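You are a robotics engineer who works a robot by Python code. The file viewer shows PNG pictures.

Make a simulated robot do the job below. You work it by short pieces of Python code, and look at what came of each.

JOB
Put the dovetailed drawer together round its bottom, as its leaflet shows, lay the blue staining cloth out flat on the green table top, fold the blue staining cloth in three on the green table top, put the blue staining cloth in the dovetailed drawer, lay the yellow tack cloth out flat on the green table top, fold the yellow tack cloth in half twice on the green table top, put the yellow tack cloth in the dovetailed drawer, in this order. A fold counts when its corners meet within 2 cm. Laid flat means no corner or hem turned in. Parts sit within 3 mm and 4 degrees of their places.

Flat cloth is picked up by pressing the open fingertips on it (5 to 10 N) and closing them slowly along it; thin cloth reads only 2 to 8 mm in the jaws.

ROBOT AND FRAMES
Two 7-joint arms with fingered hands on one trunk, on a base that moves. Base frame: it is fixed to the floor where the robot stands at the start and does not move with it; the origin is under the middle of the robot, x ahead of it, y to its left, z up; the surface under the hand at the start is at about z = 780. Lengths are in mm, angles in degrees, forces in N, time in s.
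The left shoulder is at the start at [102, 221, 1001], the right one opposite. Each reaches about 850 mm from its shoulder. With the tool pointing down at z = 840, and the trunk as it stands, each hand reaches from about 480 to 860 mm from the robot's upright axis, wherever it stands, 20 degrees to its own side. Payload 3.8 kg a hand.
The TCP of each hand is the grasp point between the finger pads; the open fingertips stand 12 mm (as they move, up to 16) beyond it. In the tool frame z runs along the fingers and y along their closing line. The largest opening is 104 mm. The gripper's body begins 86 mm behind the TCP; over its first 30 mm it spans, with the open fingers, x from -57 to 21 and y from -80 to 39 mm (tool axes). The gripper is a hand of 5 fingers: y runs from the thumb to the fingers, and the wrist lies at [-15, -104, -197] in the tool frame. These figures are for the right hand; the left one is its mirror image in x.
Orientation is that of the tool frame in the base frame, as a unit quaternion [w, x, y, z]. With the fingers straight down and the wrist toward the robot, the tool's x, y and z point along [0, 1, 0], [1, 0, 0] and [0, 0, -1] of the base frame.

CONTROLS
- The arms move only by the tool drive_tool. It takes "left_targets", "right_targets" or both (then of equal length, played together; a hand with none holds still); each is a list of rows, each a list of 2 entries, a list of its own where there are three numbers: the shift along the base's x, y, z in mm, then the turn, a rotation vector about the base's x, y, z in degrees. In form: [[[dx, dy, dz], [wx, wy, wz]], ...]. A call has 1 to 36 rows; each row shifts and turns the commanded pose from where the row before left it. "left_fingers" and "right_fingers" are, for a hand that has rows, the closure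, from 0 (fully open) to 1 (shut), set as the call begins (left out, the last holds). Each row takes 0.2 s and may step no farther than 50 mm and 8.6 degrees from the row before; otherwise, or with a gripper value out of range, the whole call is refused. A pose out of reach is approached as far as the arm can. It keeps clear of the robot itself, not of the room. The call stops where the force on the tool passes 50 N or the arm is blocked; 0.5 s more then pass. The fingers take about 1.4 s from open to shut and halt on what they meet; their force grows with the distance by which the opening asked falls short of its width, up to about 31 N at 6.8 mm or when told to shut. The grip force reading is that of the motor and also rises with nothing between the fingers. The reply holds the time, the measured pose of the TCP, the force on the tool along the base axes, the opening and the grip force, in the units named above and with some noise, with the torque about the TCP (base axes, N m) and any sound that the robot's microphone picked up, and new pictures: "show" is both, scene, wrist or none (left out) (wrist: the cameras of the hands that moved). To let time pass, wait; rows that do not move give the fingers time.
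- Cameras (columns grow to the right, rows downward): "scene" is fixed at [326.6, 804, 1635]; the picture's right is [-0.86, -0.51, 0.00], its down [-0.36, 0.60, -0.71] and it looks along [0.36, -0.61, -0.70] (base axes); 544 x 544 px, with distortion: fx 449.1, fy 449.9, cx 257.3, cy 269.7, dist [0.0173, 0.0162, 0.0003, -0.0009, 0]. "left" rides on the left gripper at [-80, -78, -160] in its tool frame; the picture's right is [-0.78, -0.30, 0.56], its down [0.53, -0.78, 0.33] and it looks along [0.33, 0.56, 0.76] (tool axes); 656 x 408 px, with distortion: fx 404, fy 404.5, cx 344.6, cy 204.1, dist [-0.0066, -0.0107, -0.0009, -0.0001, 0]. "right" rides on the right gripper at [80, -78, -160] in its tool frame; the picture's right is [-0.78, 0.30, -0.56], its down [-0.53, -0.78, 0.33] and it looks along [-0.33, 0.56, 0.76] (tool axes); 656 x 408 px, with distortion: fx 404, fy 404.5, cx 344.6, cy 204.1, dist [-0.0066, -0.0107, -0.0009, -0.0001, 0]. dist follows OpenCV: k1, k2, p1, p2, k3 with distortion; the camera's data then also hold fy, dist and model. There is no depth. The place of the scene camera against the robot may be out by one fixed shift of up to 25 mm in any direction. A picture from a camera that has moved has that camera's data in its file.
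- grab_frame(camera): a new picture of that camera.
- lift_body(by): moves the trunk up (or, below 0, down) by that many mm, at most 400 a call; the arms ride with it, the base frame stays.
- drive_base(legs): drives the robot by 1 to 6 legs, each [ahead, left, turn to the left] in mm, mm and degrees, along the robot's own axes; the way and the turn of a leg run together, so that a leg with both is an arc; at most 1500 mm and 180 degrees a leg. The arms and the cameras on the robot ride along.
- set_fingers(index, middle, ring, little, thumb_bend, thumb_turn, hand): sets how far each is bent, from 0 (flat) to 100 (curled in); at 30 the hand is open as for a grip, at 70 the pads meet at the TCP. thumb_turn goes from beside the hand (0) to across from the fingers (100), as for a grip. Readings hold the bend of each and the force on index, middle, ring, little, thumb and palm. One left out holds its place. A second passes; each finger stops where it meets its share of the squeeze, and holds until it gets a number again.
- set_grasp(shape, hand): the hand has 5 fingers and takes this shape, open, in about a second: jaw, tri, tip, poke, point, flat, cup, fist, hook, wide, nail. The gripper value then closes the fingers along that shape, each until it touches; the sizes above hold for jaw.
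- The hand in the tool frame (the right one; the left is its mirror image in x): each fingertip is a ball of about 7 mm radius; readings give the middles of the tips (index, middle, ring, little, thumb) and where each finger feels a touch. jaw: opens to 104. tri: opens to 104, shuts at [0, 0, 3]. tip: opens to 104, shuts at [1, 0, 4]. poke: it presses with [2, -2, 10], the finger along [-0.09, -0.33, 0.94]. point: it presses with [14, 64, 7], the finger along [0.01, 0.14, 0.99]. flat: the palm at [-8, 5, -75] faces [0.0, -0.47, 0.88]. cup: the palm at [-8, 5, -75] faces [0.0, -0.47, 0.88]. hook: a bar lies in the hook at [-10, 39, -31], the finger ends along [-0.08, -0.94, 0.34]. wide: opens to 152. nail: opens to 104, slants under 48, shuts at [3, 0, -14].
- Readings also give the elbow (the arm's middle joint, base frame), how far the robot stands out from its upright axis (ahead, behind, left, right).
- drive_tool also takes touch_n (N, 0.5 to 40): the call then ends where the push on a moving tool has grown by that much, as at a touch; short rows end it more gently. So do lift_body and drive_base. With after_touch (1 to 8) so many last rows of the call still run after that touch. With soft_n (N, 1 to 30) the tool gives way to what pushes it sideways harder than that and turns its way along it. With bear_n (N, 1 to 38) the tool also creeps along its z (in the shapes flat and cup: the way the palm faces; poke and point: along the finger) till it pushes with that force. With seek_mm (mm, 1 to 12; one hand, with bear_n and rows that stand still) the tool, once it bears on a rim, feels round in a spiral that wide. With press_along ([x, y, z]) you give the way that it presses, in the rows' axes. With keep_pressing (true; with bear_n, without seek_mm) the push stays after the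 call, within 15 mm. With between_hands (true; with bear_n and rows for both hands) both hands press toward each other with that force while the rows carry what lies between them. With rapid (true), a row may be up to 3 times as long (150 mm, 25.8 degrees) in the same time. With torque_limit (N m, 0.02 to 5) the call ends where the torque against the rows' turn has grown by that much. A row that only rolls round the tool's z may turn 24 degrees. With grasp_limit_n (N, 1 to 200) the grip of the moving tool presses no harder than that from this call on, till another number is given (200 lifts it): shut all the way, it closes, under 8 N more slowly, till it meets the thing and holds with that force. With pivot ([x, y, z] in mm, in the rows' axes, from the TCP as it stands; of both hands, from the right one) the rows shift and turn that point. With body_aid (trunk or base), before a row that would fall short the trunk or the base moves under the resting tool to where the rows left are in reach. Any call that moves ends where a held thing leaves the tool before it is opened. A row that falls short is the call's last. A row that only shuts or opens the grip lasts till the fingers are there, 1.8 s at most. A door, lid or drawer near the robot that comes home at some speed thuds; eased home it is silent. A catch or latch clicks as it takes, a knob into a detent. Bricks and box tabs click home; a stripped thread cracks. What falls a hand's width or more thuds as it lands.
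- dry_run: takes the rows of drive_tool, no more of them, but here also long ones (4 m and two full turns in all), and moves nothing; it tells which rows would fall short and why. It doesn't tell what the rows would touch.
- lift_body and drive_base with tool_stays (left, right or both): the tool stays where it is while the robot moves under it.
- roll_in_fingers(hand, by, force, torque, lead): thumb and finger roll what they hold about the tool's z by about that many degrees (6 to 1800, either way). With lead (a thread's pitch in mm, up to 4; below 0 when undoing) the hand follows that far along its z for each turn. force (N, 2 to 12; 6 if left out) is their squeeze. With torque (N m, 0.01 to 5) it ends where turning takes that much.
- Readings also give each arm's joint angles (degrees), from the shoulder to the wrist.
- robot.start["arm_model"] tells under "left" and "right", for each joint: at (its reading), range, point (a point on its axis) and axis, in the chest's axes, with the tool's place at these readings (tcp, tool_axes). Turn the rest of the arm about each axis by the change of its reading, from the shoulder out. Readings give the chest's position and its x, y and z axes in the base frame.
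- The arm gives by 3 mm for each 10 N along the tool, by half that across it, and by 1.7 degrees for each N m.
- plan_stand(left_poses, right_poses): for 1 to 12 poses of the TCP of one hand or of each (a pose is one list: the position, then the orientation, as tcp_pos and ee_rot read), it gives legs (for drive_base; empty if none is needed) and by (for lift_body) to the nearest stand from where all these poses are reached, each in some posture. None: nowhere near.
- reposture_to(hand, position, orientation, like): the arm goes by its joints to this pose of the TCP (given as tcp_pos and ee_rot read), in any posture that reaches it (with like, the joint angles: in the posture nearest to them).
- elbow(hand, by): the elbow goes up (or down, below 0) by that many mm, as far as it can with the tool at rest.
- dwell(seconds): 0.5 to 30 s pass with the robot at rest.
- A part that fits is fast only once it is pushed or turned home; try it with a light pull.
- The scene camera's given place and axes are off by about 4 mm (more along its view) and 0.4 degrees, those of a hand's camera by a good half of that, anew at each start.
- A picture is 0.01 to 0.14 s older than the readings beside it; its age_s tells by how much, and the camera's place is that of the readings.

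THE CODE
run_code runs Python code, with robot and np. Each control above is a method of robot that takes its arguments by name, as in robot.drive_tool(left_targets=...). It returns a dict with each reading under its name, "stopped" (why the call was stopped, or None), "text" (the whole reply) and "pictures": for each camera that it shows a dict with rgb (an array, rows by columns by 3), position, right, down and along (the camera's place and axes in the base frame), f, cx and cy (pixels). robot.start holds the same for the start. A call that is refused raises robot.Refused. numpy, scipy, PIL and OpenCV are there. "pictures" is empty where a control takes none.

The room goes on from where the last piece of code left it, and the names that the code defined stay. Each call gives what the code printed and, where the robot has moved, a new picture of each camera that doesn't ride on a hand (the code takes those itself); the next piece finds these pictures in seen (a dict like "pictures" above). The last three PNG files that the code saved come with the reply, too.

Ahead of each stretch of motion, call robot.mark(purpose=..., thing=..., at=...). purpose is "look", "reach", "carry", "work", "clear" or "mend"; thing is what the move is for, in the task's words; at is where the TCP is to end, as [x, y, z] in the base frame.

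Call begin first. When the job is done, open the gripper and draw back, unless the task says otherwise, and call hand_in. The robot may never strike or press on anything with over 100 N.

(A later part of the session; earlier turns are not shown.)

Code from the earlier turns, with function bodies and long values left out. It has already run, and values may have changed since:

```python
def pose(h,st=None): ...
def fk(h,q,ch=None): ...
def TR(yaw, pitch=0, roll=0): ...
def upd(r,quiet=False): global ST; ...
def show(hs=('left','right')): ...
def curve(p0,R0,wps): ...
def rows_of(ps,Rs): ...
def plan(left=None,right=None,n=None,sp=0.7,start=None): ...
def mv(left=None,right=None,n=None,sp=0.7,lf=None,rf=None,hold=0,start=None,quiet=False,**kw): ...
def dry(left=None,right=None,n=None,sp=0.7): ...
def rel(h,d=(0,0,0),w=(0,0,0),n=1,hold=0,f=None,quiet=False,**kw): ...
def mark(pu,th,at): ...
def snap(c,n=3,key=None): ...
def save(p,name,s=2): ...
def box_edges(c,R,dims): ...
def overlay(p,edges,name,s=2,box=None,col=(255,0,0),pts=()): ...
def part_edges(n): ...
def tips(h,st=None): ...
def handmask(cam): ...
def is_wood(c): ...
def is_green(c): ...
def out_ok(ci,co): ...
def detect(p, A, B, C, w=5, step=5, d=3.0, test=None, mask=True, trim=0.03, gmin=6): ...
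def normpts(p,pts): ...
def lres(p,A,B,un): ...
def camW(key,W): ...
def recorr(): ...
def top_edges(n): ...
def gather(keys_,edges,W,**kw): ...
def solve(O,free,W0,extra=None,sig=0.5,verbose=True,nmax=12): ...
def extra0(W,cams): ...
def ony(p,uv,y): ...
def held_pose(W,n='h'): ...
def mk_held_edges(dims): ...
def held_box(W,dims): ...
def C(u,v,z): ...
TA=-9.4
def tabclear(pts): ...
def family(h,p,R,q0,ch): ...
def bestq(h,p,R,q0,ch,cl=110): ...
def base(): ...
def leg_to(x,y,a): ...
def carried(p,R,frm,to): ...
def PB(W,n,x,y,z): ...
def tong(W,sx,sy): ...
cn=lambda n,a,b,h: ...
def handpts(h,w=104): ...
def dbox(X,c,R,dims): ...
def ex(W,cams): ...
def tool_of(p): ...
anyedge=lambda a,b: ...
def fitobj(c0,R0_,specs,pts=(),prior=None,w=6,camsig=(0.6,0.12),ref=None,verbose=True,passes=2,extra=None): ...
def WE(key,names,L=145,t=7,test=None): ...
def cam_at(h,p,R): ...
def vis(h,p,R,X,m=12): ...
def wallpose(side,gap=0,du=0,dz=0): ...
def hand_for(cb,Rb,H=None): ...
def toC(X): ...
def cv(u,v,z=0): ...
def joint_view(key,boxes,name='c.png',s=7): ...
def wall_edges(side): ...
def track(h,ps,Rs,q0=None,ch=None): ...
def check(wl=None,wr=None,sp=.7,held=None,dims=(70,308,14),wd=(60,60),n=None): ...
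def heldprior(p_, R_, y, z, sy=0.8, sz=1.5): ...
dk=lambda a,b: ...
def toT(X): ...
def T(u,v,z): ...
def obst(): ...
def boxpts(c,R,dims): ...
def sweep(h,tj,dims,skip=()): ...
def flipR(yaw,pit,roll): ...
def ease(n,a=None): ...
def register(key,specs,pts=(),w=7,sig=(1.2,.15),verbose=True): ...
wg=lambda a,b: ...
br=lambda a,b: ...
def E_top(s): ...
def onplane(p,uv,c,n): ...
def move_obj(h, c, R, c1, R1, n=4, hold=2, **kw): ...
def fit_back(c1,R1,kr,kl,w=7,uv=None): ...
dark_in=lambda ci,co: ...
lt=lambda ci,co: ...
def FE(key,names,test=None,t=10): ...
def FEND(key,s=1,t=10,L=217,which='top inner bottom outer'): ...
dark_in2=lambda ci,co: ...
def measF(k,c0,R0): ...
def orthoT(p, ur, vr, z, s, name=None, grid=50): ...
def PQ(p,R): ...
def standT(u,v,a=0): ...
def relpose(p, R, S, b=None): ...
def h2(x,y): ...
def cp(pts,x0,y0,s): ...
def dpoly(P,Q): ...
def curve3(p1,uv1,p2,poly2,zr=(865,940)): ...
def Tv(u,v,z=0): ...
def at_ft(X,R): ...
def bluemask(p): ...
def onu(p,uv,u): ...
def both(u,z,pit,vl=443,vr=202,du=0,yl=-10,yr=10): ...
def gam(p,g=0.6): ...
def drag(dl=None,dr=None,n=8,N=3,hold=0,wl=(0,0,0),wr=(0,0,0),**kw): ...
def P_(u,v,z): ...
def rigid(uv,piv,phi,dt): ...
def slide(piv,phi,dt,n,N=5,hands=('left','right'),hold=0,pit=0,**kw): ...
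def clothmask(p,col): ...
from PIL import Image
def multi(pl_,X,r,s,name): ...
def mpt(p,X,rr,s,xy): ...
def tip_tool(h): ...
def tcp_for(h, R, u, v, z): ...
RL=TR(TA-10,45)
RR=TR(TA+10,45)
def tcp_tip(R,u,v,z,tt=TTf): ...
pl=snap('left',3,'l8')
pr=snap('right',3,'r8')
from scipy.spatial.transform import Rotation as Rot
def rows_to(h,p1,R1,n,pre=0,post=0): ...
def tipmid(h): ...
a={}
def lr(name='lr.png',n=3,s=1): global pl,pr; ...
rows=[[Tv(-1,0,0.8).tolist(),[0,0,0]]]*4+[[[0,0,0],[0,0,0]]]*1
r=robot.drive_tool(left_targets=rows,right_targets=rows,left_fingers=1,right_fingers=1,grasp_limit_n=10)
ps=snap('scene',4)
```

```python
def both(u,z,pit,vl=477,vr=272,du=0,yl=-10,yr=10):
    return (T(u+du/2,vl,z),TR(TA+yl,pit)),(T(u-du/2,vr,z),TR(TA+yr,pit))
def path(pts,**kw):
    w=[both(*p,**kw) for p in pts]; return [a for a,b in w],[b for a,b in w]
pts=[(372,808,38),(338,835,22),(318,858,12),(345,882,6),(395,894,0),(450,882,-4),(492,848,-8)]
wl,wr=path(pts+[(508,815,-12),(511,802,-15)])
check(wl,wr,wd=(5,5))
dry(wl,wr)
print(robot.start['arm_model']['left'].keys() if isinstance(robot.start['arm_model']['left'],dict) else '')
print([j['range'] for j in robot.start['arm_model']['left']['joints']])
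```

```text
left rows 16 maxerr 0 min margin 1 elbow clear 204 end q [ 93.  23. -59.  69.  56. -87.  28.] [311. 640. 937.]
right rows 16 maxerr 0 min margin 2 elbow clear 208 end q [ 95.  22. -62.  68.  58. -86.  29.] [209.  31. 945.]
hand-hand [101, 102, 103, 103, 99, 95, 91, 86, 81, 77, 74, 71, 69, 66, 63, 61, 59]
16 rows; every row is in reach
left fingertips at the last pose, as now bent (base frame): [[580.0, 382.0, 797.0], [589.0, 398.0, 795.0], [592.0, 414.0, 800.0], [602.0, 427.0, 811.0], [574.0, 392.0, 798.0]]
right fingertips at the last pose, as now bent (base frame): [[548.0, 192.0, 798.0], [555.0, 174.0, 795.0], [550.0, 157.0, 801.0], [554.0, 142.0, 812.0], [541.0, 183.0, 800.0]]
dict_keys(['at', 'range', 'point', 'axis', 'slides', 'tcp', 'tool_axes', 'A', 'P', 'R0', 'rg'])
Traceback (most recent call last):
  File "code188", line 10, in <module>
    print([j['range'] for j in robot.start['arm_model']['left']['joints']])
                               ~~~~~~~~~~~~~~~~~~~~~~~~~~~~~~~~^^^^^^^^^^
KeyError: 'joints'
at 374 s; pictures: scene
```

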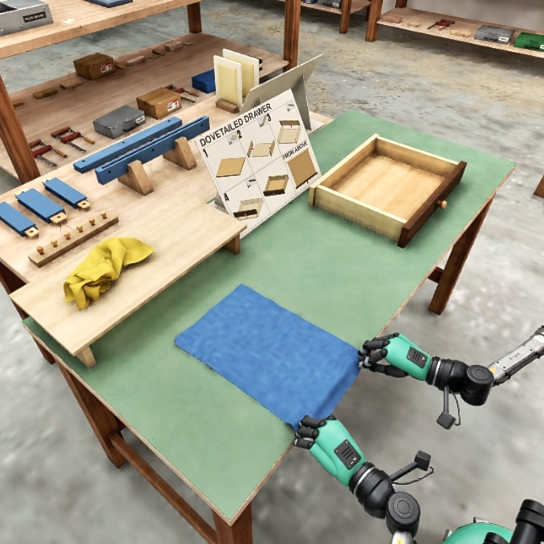

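```python
pts=[(374,808,37),(342,836,20),(322,860,10),(347,883,5),(395,894,0),(448,882,-4),(486,850,-7)]
wl,wr=path(pts)
mark('work','blue staining cloth',T(511,477,802))
mv(left=wl,right=wr,n=15)
lr(s=1.4)
ps=snap('scene',4)
orthoT(ps,(340,740),(180,580),782,2.4,'o_scene.png',20)
```

```text
t 378.1 stopped: None base [-112.1, 396.0, -9.5] []
  l [557.3 389.6 848.4] z [-0.118  0.039 -0.992] y [ 0.936 -0.33  -0.124] F [-0.2, -0.7, -0.2] M [0.01, 0.02, -0.01] w 0.0 g 10.3 ff [0.0, 0.1, 0.0, 0.1, 0.0, 0.0] q [92, 30, -57, 87, 54, -89, 36]
  r [525.9 189.2 848.4] z [-0.126 -0.002 -0.992] y [ 0.992  0.01  -0.126] F [-0.5, 1.0, -0.2] M [-0.02, 0.04, 0.0] w 0.0 g 10.0 ff [0.1, 0.0, 0.0, 0.0, 0.0, 0.0] q [94, 29, -60, 85, 56, -87, 36]
at 378 s; pictures: scene, lr.png, o_scene.png
```

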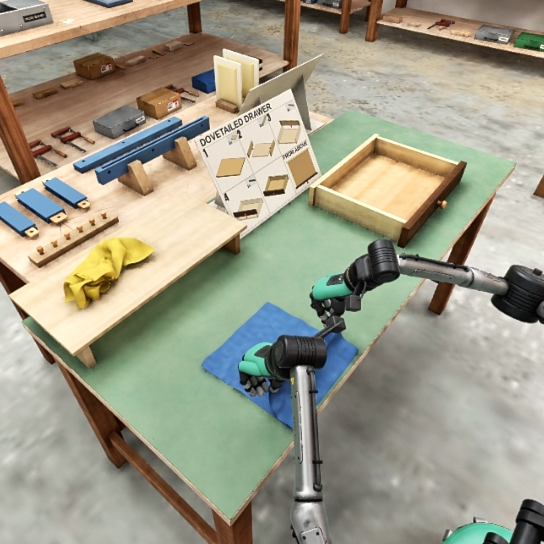

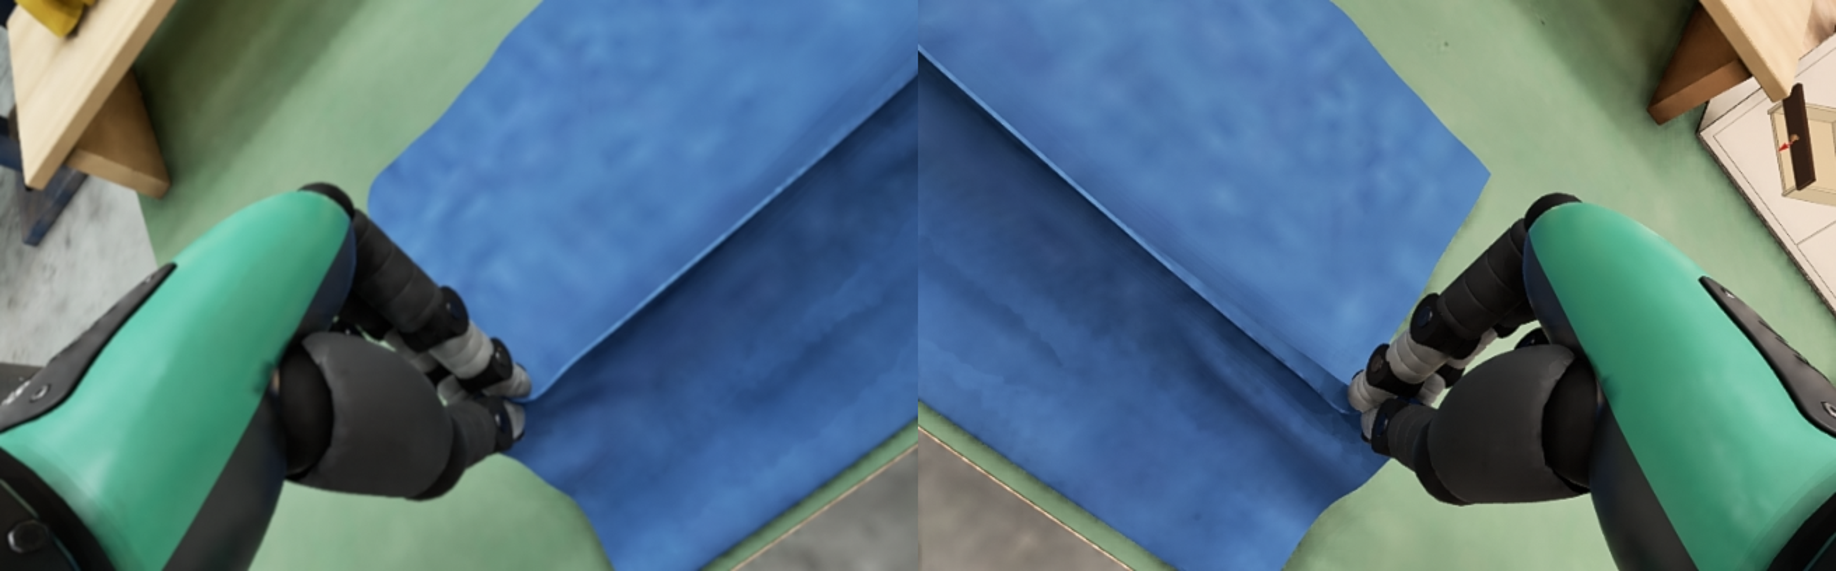

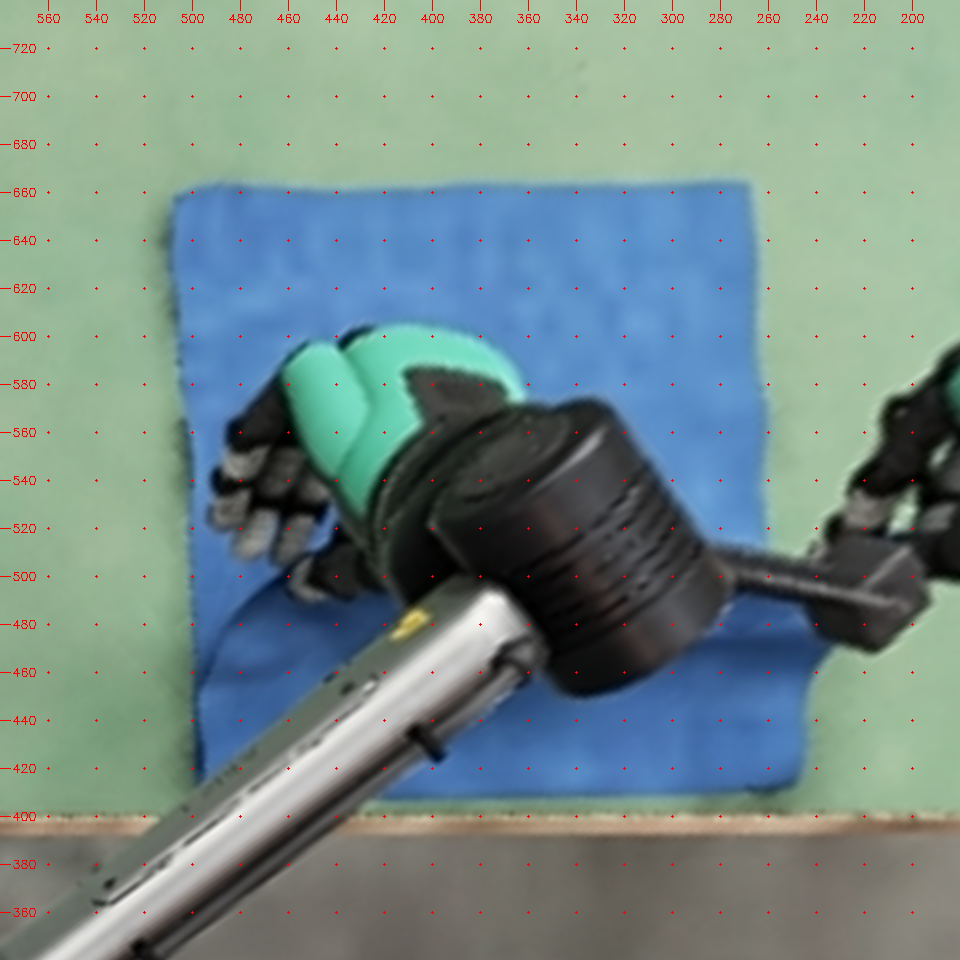

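```python
wl,wr=path([(505,822,-9),(514,801,-10)],vl=485.5,vr=280.5)
mv(left=wl,right=wr,n=5)
lr('lr0.png',s=1.4)
ps=snap('scene',4)
orthoT(ps,(380,700),(220,540),783,3,'o_scene.png',20)
```

```text
t 379.5 stopped: None base [-112.0, 396.0, -9.5] []
  l [585.9 397.1 801.1] z [-0.16   0.053 -0.986] y [ 0.93  -0.327 -0.168] F [-1.2, -2.9, 0.4] M [-0.05, -0.03, 0.0] w 0.0 g 10.1 ff [0.0, 0.0, 0.0, 0.0, 0.0, 0.0] q [90, 27, -58, 77, 53, -84, 30]
  r [552.  191.5 800.7] z [-0.172  0.002 -0.985] y [ 0.985  0.013 -0.172] F [1.4, 2.7, 0.5] M [0.04, 0.0, -0.04] w 0.0 g 9.6 ff [0.0, 0.0, 0.0, 0.0, 0.0, 0.0] q [92, 24, -62, 74, 55, -83, 32]
at 383 s; pictures: scene, lr0.png, o_scene.png
```

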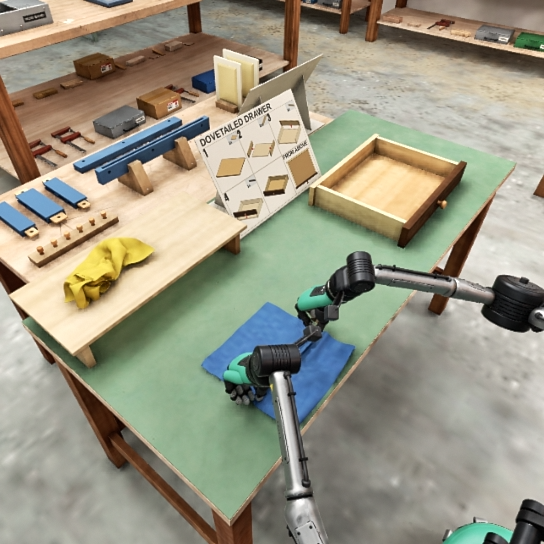

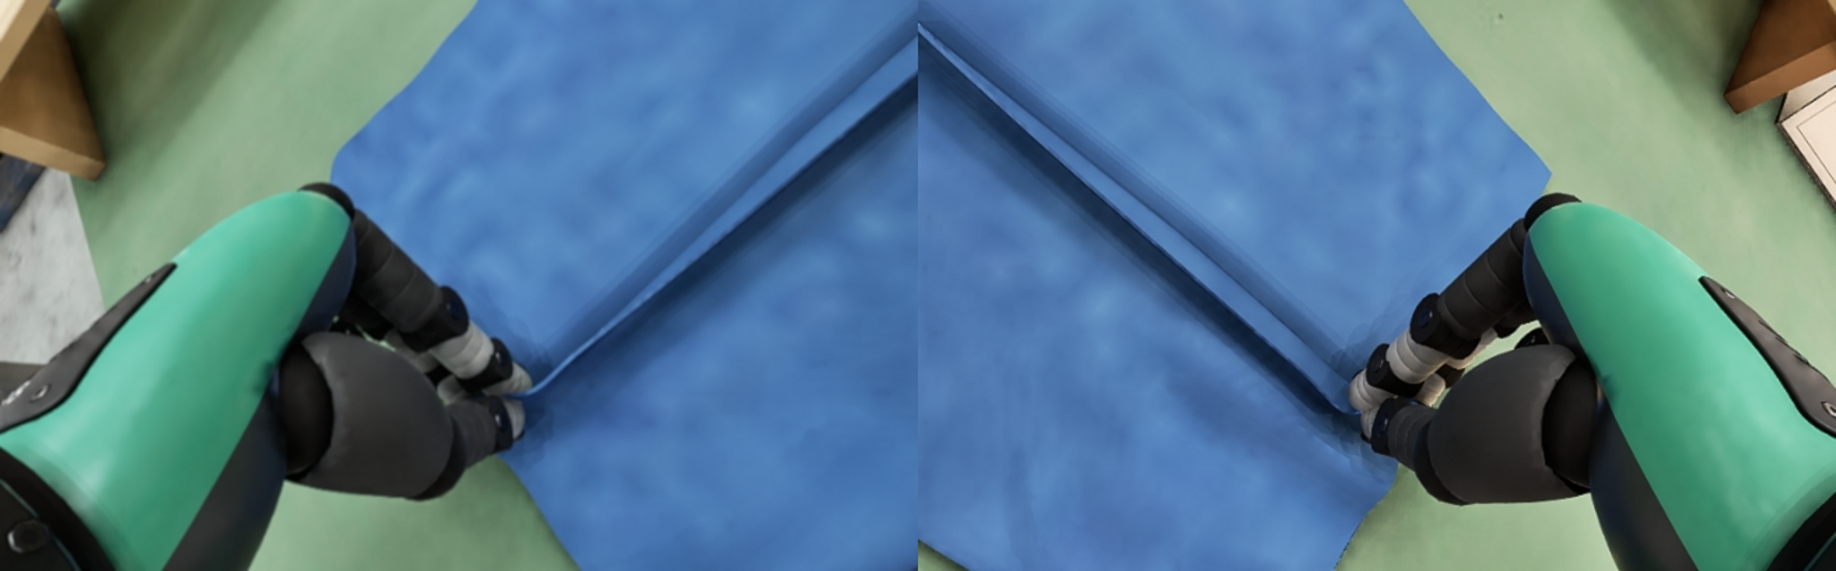

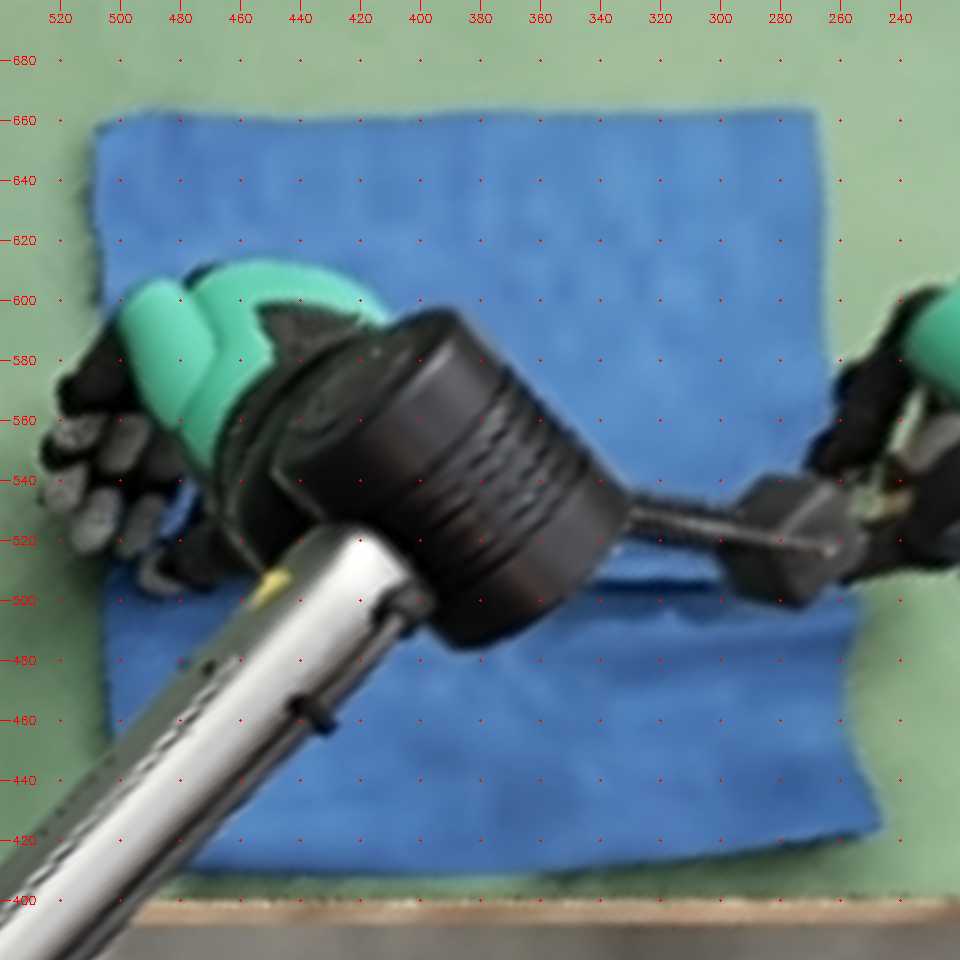

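```python
mark('work','blue staining cloth',T(547,483,801))
wl,wr=path([(524,801.5,-3),(536,801,5),(548,801,10)],vl=482,vr=282)
mv(left=wl,right=wr,n=6,lf=0.7,rf=0.7)
print(toT(tips('left')).round(1)[[0,1,4]]); print(toT(tips('right')).round(1)[[0,1,4]])
lr('lr0.png',s=1.4)
ps=snap('scene',4)
orthoT(ps,(380,700),(220,540),783,3,'o_scene.png',20)
```

```text
t 384.6 stopped: None base [-112.0, 396.0, -9.5] []
  l [620.7 385.2 800.1] z [ 0.157 -0.055 -0.986] y [ 0.931 -0.324  0.166] F [0.5, -0.2, 0.3] M [-0.01, 0.02, -0.02] w 32.1 g 0.1 ff [0.1, 0.0, 0.1, 0.0, 0.0, 0.0] q [85, 33, -59, 86, 40, -66, 38]
  r [586.2 189.4 801.2] z [ 0.17   0.002 -0.985] y [0.985 0.01  0.17 ] F [0.4, -0.1, 0.1] M [0.01, 0.04, 0.02] w 30.7 g 0.1 ff [0.0, 0.1, 0.0, 0.0, 0.1, 0.1] q [88, 30, -63, 85, 40, -66, 41]
[[571.3 471.3 800.6]
 [573.8 487.9 800.1]
 [527.2 485.7 792.6]]
[[568.7 292.2 801.2]
 [572.6 276.  800.8]
 [525.4 278.3 794.6]]
at 385 s; pictures: scene, lr0.png, o_scene.png
```

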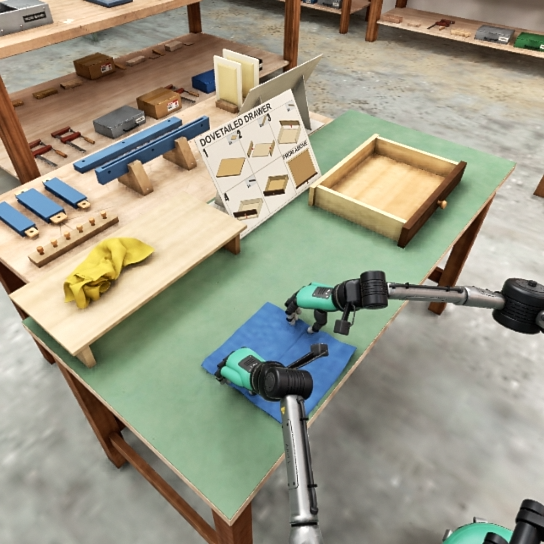

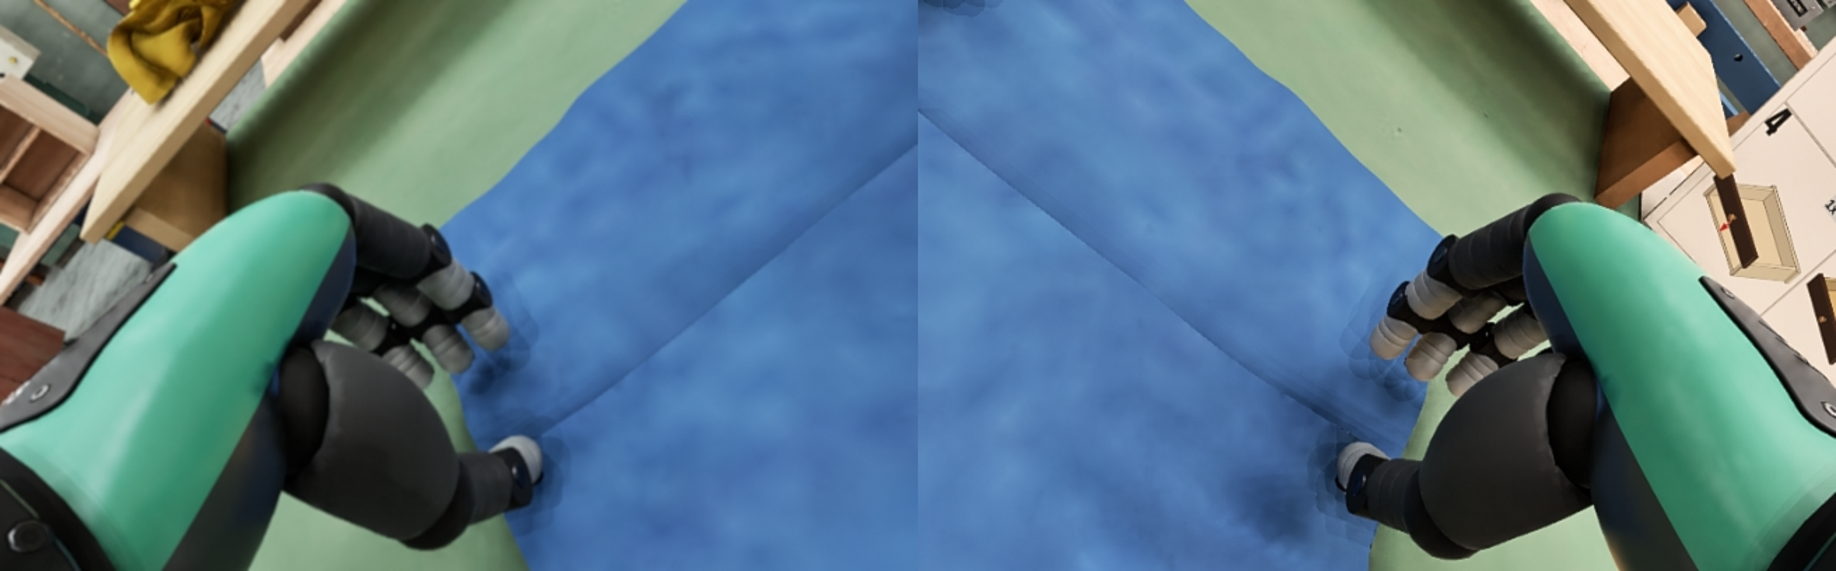

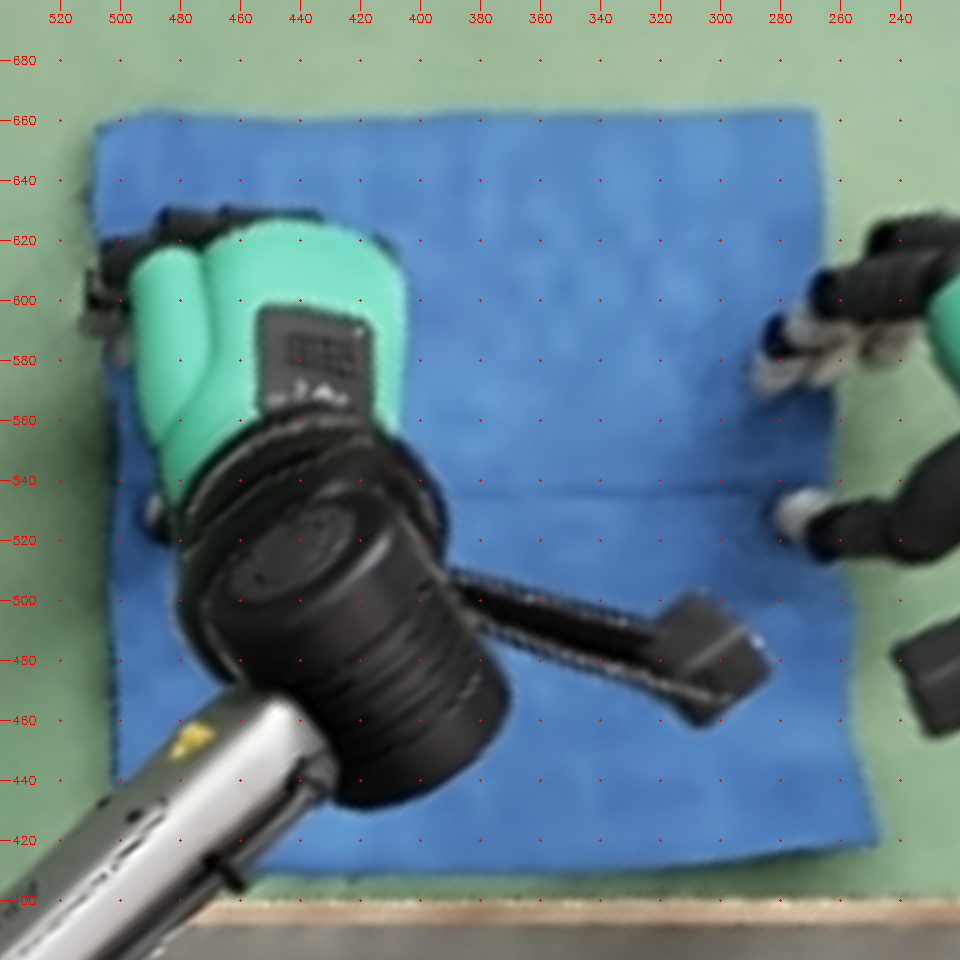

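```python
mark('reach','blue staining cloth',T(420,480,790))
wl,wr=path([(546,822,12),(500,852,22),(440,850,38),(415,832,45)],vl=480,vr=274)
mv(left=wl,right=wr,n=8)
upd(robot.set_fingers(index=68,middle=68,ring=66,little=66,thumb_bend=25,hand='left'))
upd(robot.set_fingers(index=68,middle=68,ring=66,little=66,thumb_bend=25,hand='right'))
lr('lr0.png',s=1.4)
ps=snap('scene',4)
orthoT(ps,(380,700),(220,540),783,3,'o_scene.png',20)
```

```text
t 386.7 stopped: None base [-112.1, 396.0, -9.5] []
  l [486.1 407.1 832.8] z [ 0.669 -0.234 -0.705] y [ 0.666 -0.233  0.709] F [0.1, -0.5, 0.0] M [0.07, 0.02, 0.02] w 32.1 g 0.1 ff [0.0, 0.1, 0.1, 0.0, 0.0, 0.1] q [56, 57, -57, 134, -14, -59, 76]
  r [454.9 203.8 832.6] z [ 0.71   0.003 -0.704] y [0.704 0.007 0.71 ] F [-0.4, -0.7, -0.3] M [0.02, 0.01, -0.03] w 30.7 g 0.0 ff [0.1, 0.0, 0.0, 0.0, 0.1, 0.0] q [64, 55, -64, 132, -14, -61, 78]
t 387.9 stopped: None base [-112.0, 396.0, -9.5] []
  l [486.6 407.1 832.7] z [ 0.669 -0.234 -0.706] y [ 0.666 -0.232  0.709] F [-0.4, 0.8, -0.6] M [-0.02, 0.01, -0.02] w 51.4 g 0.1 ff [0.0, 0.0, 0.1, 0.0, 0.0, 0.0] q [57, 57, -57, 134, -14, -59, 76]
  r [457.  202.8 832.9] z [ 0.708  0.003 -0.707] y [0.707 0.007 0.708] F [-0.1, 0.3, 0.3] M [0.0, -0.01, 0.01] w 30.7 g 0.2 ff [0.0, 0.1, 0.1, 0.1, 0.0, 0.0] q [64, 55, -64, 132, -14, -61, 78]
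t 389.2 stopped: None base [-112.0, 396.0, -9.5] []
  l [486.6 407.1 832.7] z [ 0.669 -0.234 -0.706] y [ 0.666 -0.232  0.709] F [-0.6, 0.3, 0.1] M [-0.04, 0.0, 0.0] w 57.9 g 0.1 ff [0.0, 0.0, 0.1, 0.1, 0.1, 0.0] q [57, 57, -57, 134, -14, -59, 76]
  r [457.  202.7 832.9] z [ 0.708  0.003 -0.707] y [0.707 0.007 0.708] F [0.9, -0.1, 0.1] M [-0.04, 0.02, -0.03] w 53.3 g 0.1 ff [0.0, 0.0, 0.0, 0.1, 0.1, 0.0] q [64, 55, -64, 132, -14, -61, 78]
at 389 s; pictures: scene, lr0.png, o_scene.png
```

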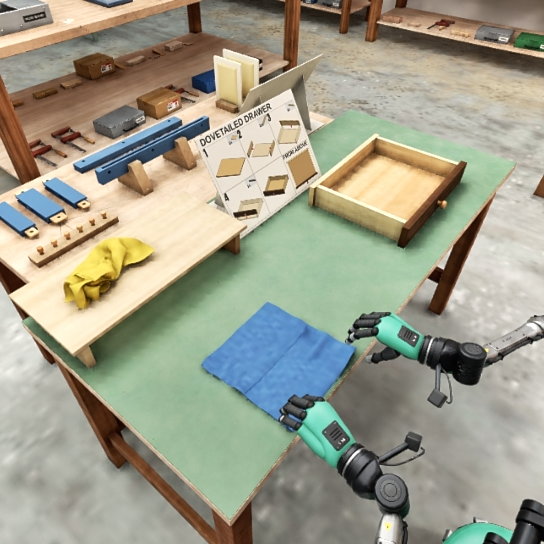

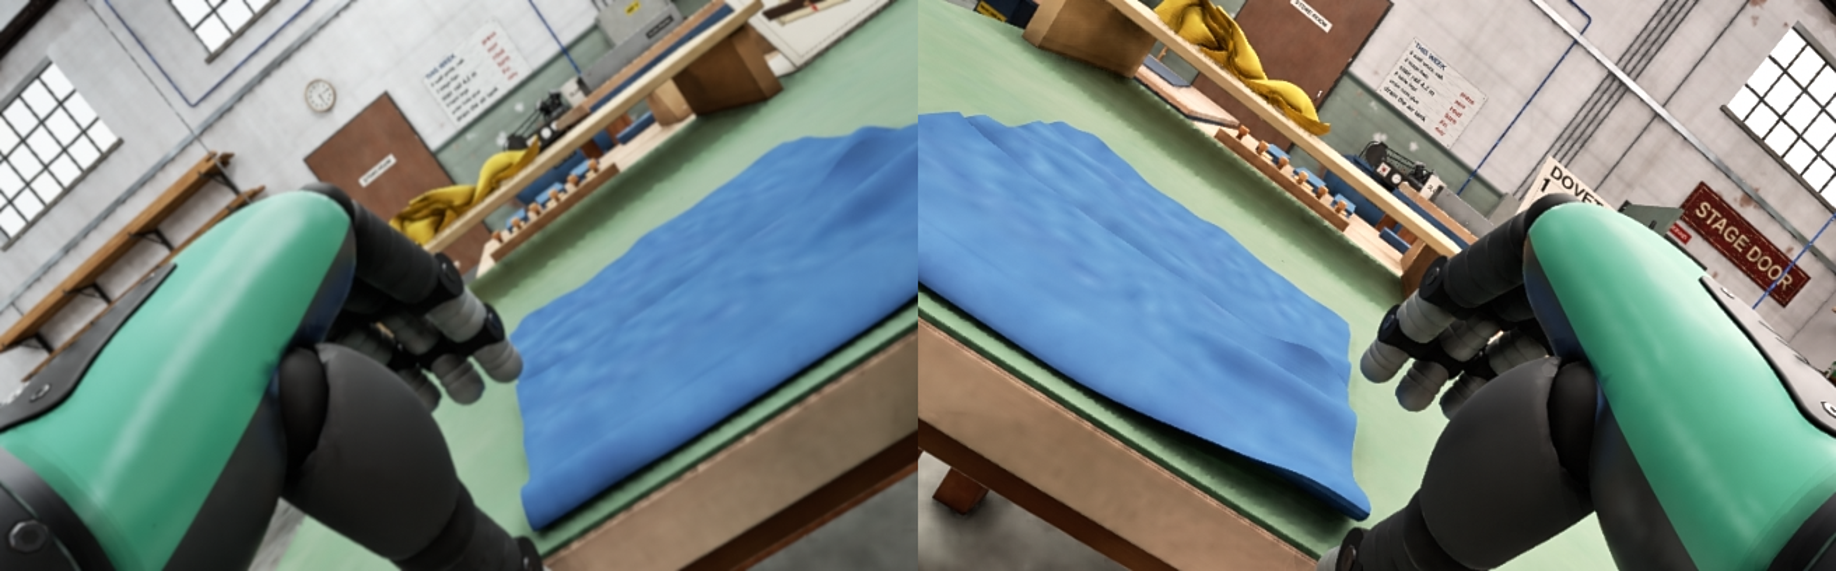

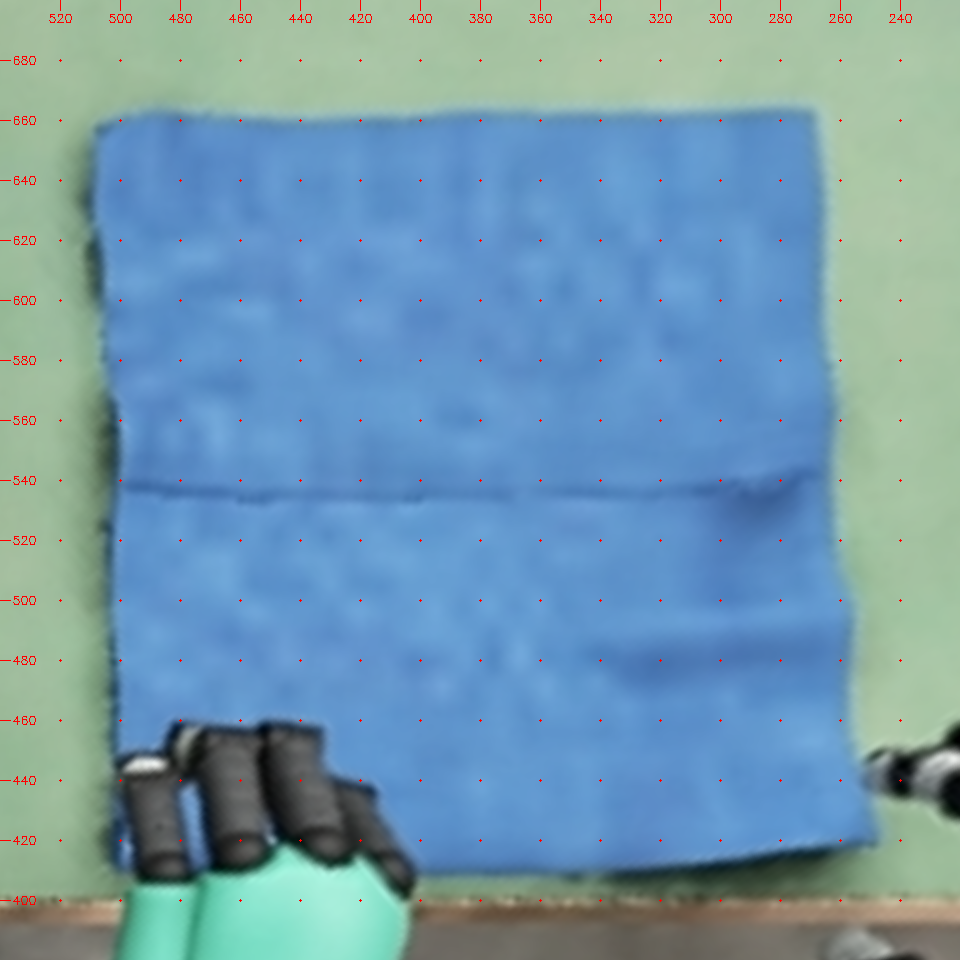

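```python
pL=tcp_tip(RL,428.5,481,794); pR=tcp_tip(RR,431,276,794)
mv(left=[(pL,RL)],right=[(pR,RR)],n=4,quiet=True)
mark('work','blue staining cloth',T(393,481,787))
a={}
for h,R,v in (('left',RL,481),('right',RR,276)):
    tt=tip_tool(h); tt=(tt[0]+tt[1])/2
    a[h+'_targets']=rows_to(h,tcp_tip(R,403,v,tipmid(h)[2],tt),R,4,pre=4,post=1)
r=robot.drive_tool(bear_n=3,press_along=[0,0,-1],**a); upd(r)
print(toT(tips('left')).round(1)); print(toT(tips('right')).round(1))
lr(s=1.4)
ps=snap('scene',4)
orthoT(ps,(360,680),(220,540),783,3,'o_scene.png',20)
```

```text
t 392.5 stopped: None base [-112.0, 396.0, -9.5] []
  l [465.3 411.1 783.9] z [ 0.665 -0.238 -0.708] y [ 0.664 -0.244  0.707] F [1.1, -0.4, 3.5] M [0.02, -0.08, -0.03] w 59.7 g 0.1 ff [0.0, 0.1, 0.1, 0.1, 0.0, 0.0] q [49, 58, -60, 133, -25, -57, 82]
  r [433.7 209.5 784.5] z [ 0.708  0.012 -0.706] y [0.706 0.007 0.708] F [0.4, 0.3, 1.8] M [-0.03, -0.04, 0.02] w 59.6 g 0.1 ff [0.0, 0.0, 0.1, 0.0, 0.0, 0.0] q [55, 55, -66, 132, -25, -60, 83]
[[401.2 473.2 789.2]
 [405.7 490.1 789. ]
 [405.5 506.2 793.2]
 [401.8 522.4 802.6]
 [349.4 497.5 739.2]]
[[403.7 284.9 788.6]
 [407.6 268.5 790.1]
 [407.2 251.1 793.9]
 [403.1 235.5 803.7]
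 [351.2 262.8 740.1]]
at 393 s; pictures: scene, lr.png, o_scene.png
```

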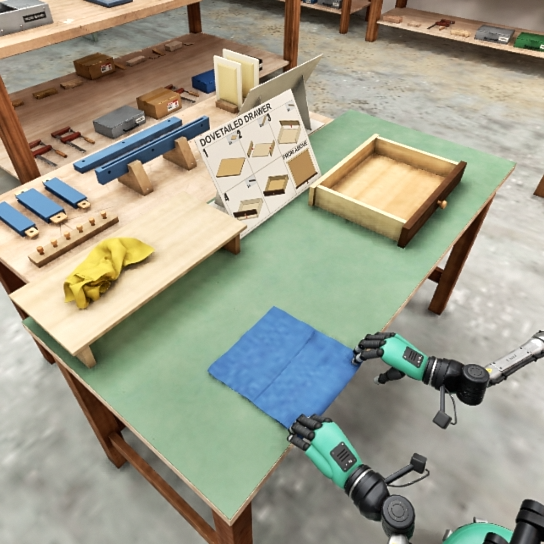

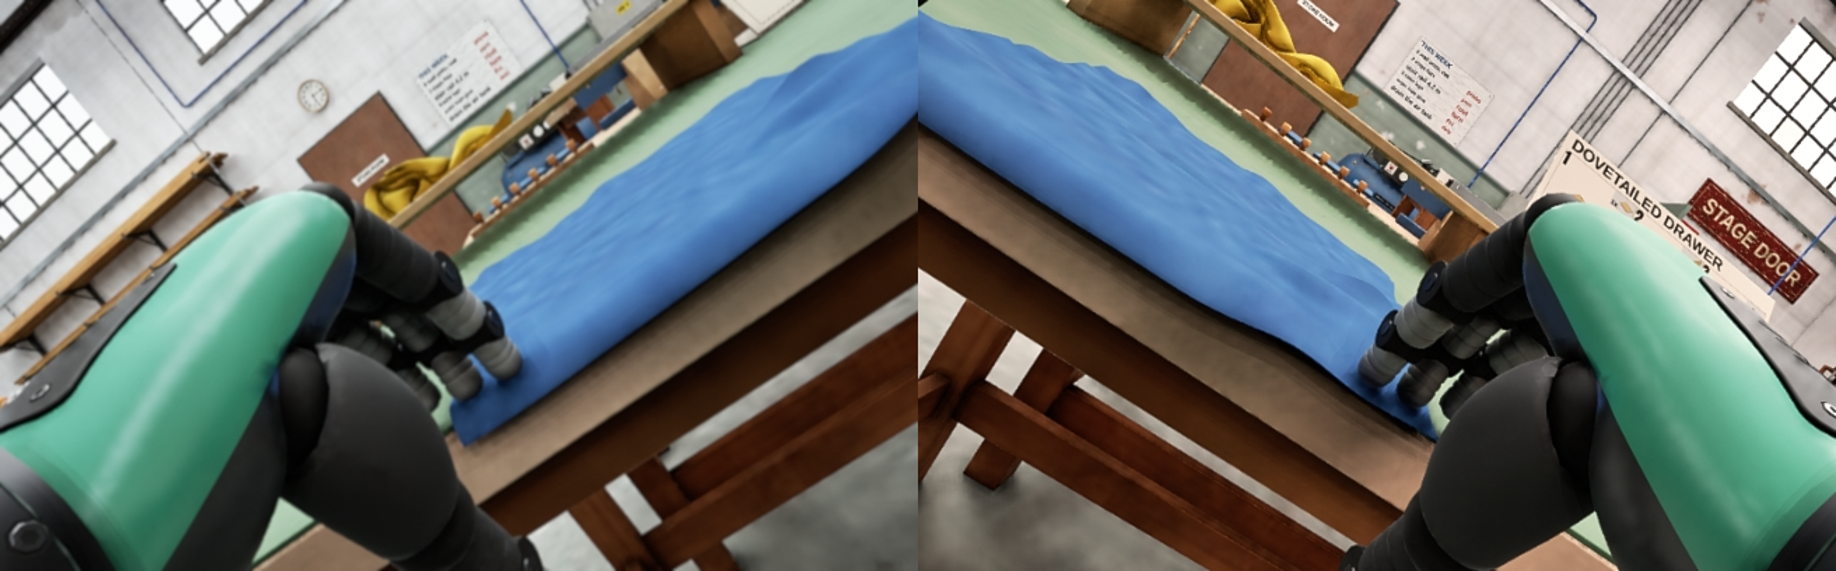

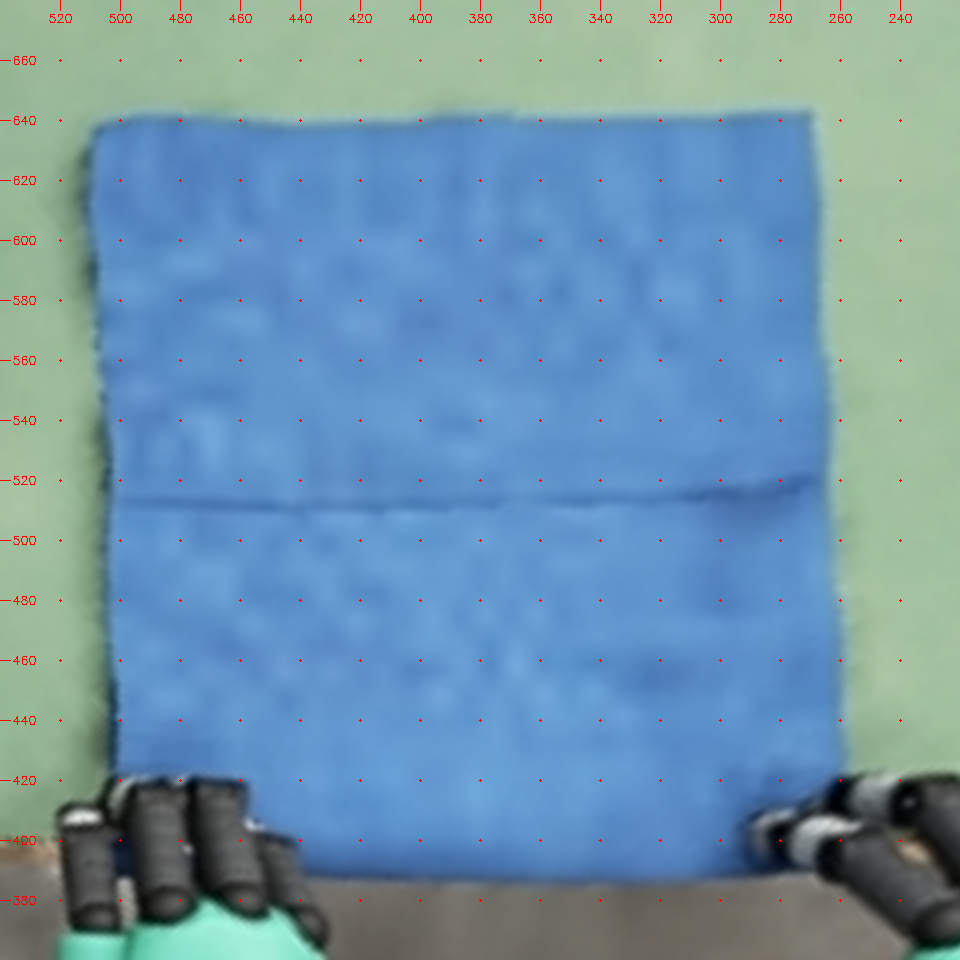

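```python
def ll(ur,vl_,vr_,z,s=6,name='o_lr.png',grid=10):
    orthoT(pl,ur,vl_,z,s,'_a.png',grid); orthoT(pr,ur,vr_,z,s,'_b.png',grid)
    Image.fromarray(np.hstack([np.array(Image.open('_a.png')),np.array(Image.open('_b.png'))])).save(name)
ll((360,440),(420,520),(240,340),782.5,7)
orthoT(ps,(370,440),(240,340),784,8,'o_scene.png',10)
```

```text
at 393 s; pictures: _b.png, o_lr.png, o_scene.png
```

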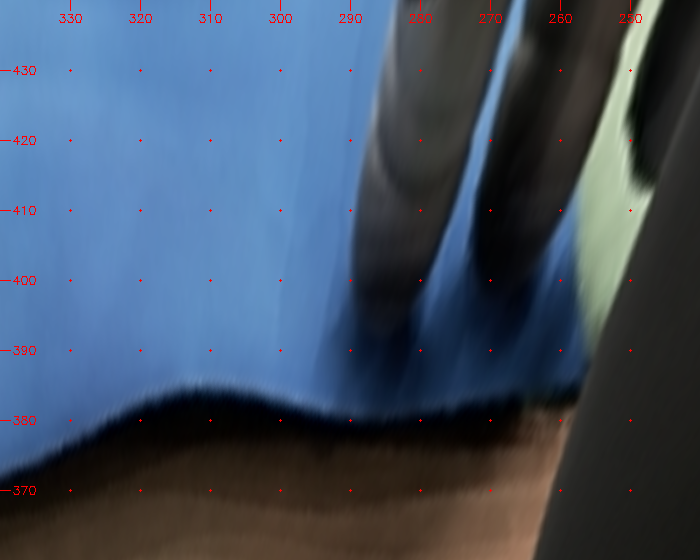

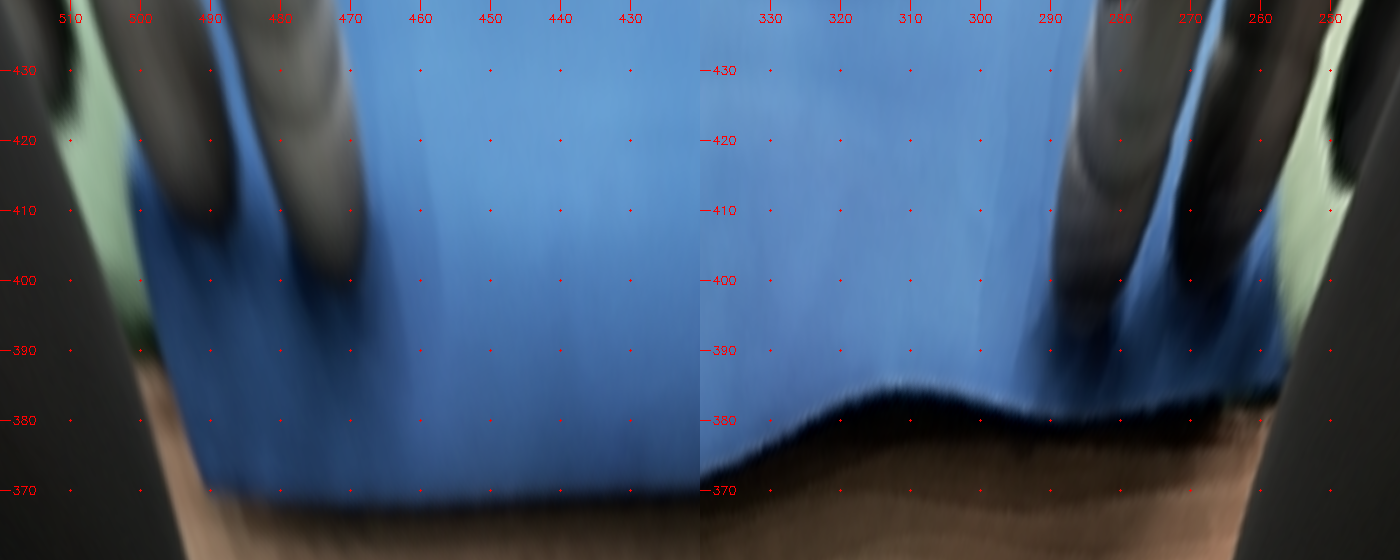

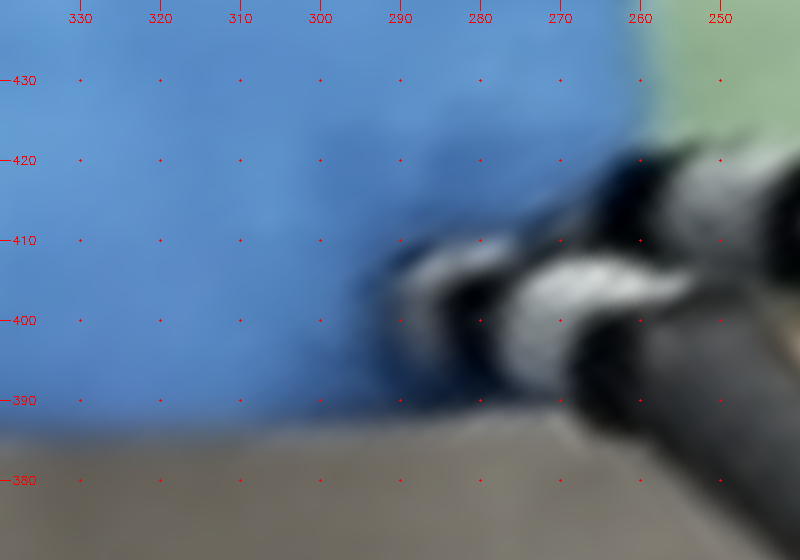

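```python
mark('reach','blue staining cloth',T(389,481,790))
upd(robot.set_fingers(thumb_bend=63,hand='left'))
upd(robot.set_fingers(thumb_bend=63,hand='right'))
rowsL=[[Tv(-1,0,0.8).tolist(),[0,0,0]]]*4+[[[0,0,0],[0,0,0]]]
rowsR=[[Tv(-1.4,0,0.5).tolist(),[0,0,0]]]*4+[[[0,0,0],[0,0,0]]]
r=robot.drive_tool(left_targets=rowsL,right_targets=rowsR,left_fingers=1,right_fingers=1,grasp_limit_n=10); upd(r)
print(toT(tips('left')).round(1)[[0,1,4]]); print(toT(tips('right')).round(1)[[0,1,4]])
lr(s=1.4)
ps=snap('scene',4)
orthoT(ps,(360,680),(220,540),783,3,'o_scene.png',20)
```

```text
t 394.1 stopped: None base [-112.0, 396.0, -9.5] []
  l [465.4 411.1 783.9] z [ 0.665 -0.238 -0.708] y [ 0.664 -0.244  0.707] F [1.4, -1.3, 2.2] M [0.0, -0.03, -0.01] w 15.9 g 0.1 ff [0.1, 0.0, 0.1, 0.1, 0.1, 0.0] q [49, 58, -60, 133, -25, -57, 82]
  r [433.8 209.5 784.5] z [ 0.708  0.012 -0.706] y [0.706 0.007 0.708] F [1.5, -0.4, 3.1] M [0.01, -0.02, -0.01] w 59.7 g 0.0 ff [0.1, 0.0, 0.1, 0.1, 0.0, 0.0] q [55, 55, -66, 132, -25, -60, 83]
t 395.4 stopped: None base [-112.0, 396.0, -9.5] []
  l [465.4 411.1 783.9] z [ 0.665 -0.238 -0.708] y [ 0.664 -0.244  0.707] F [0.6, 0.2, 3.4] M [-0.05, -0.05, 0.01] w 13.7 g 0.1 ff [0.0, 0.0, 0.0, 0.0, 0.0, 0.0] q [49, 58, -60, 133, -25, -57, 82]
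  r [433.8 209.5 784.5] z [ 0.708  0.012 -0.706] y [0.706 0.007 0.708] F [1.0, -0.4, 2.1] M [-0.01, -0.05, 0.0] w 14.7 g 0.0 ff [0.0, 0.1, 0.1, 0.1, 0.1, 0.0] q [55, 55, -66, 132, -25, -60, 83]
t 397.4 stopped: None base [-112.1, 396.0, -9.5] []
  l [461.  411.  786.1] z [ 0.666 -0.235 -0.708] y [ 0.665 -0.243  0.706] F [0.0, 0.2, 1.3] M [-0.04, 0.0, 0.01] w 0.1 g 9.8 ff [0.1, 0.1, 0.0, 0.0, 0.1, 0.0] q [49, 58, -60, 134, -25, -58, 81]
  r [428.3 209.5 785. ] z [ 0.707  0.011 -0.707] y [0.707 0.008 0.707] F [-1.3, -1.0, 2.1] M [0.01, -0.05, -0.01] w 0.1 g 10.4 ff [0.1, 0.0, 0.0, 0.0, 0.1, 0.0] q [55, 56, -66, 133, -25, -60, 83]
[[390.4 472.7 784.6]
 [395.6 491.2 786.7]
 [389.3 481.5 782.7]]
[[386.8 281.6 781.1]
 [399.  267.5 788.2]
 [389.2 273.7 781.1]]
at 401 s; pictures: scene, lr.png, o_scene.png
```

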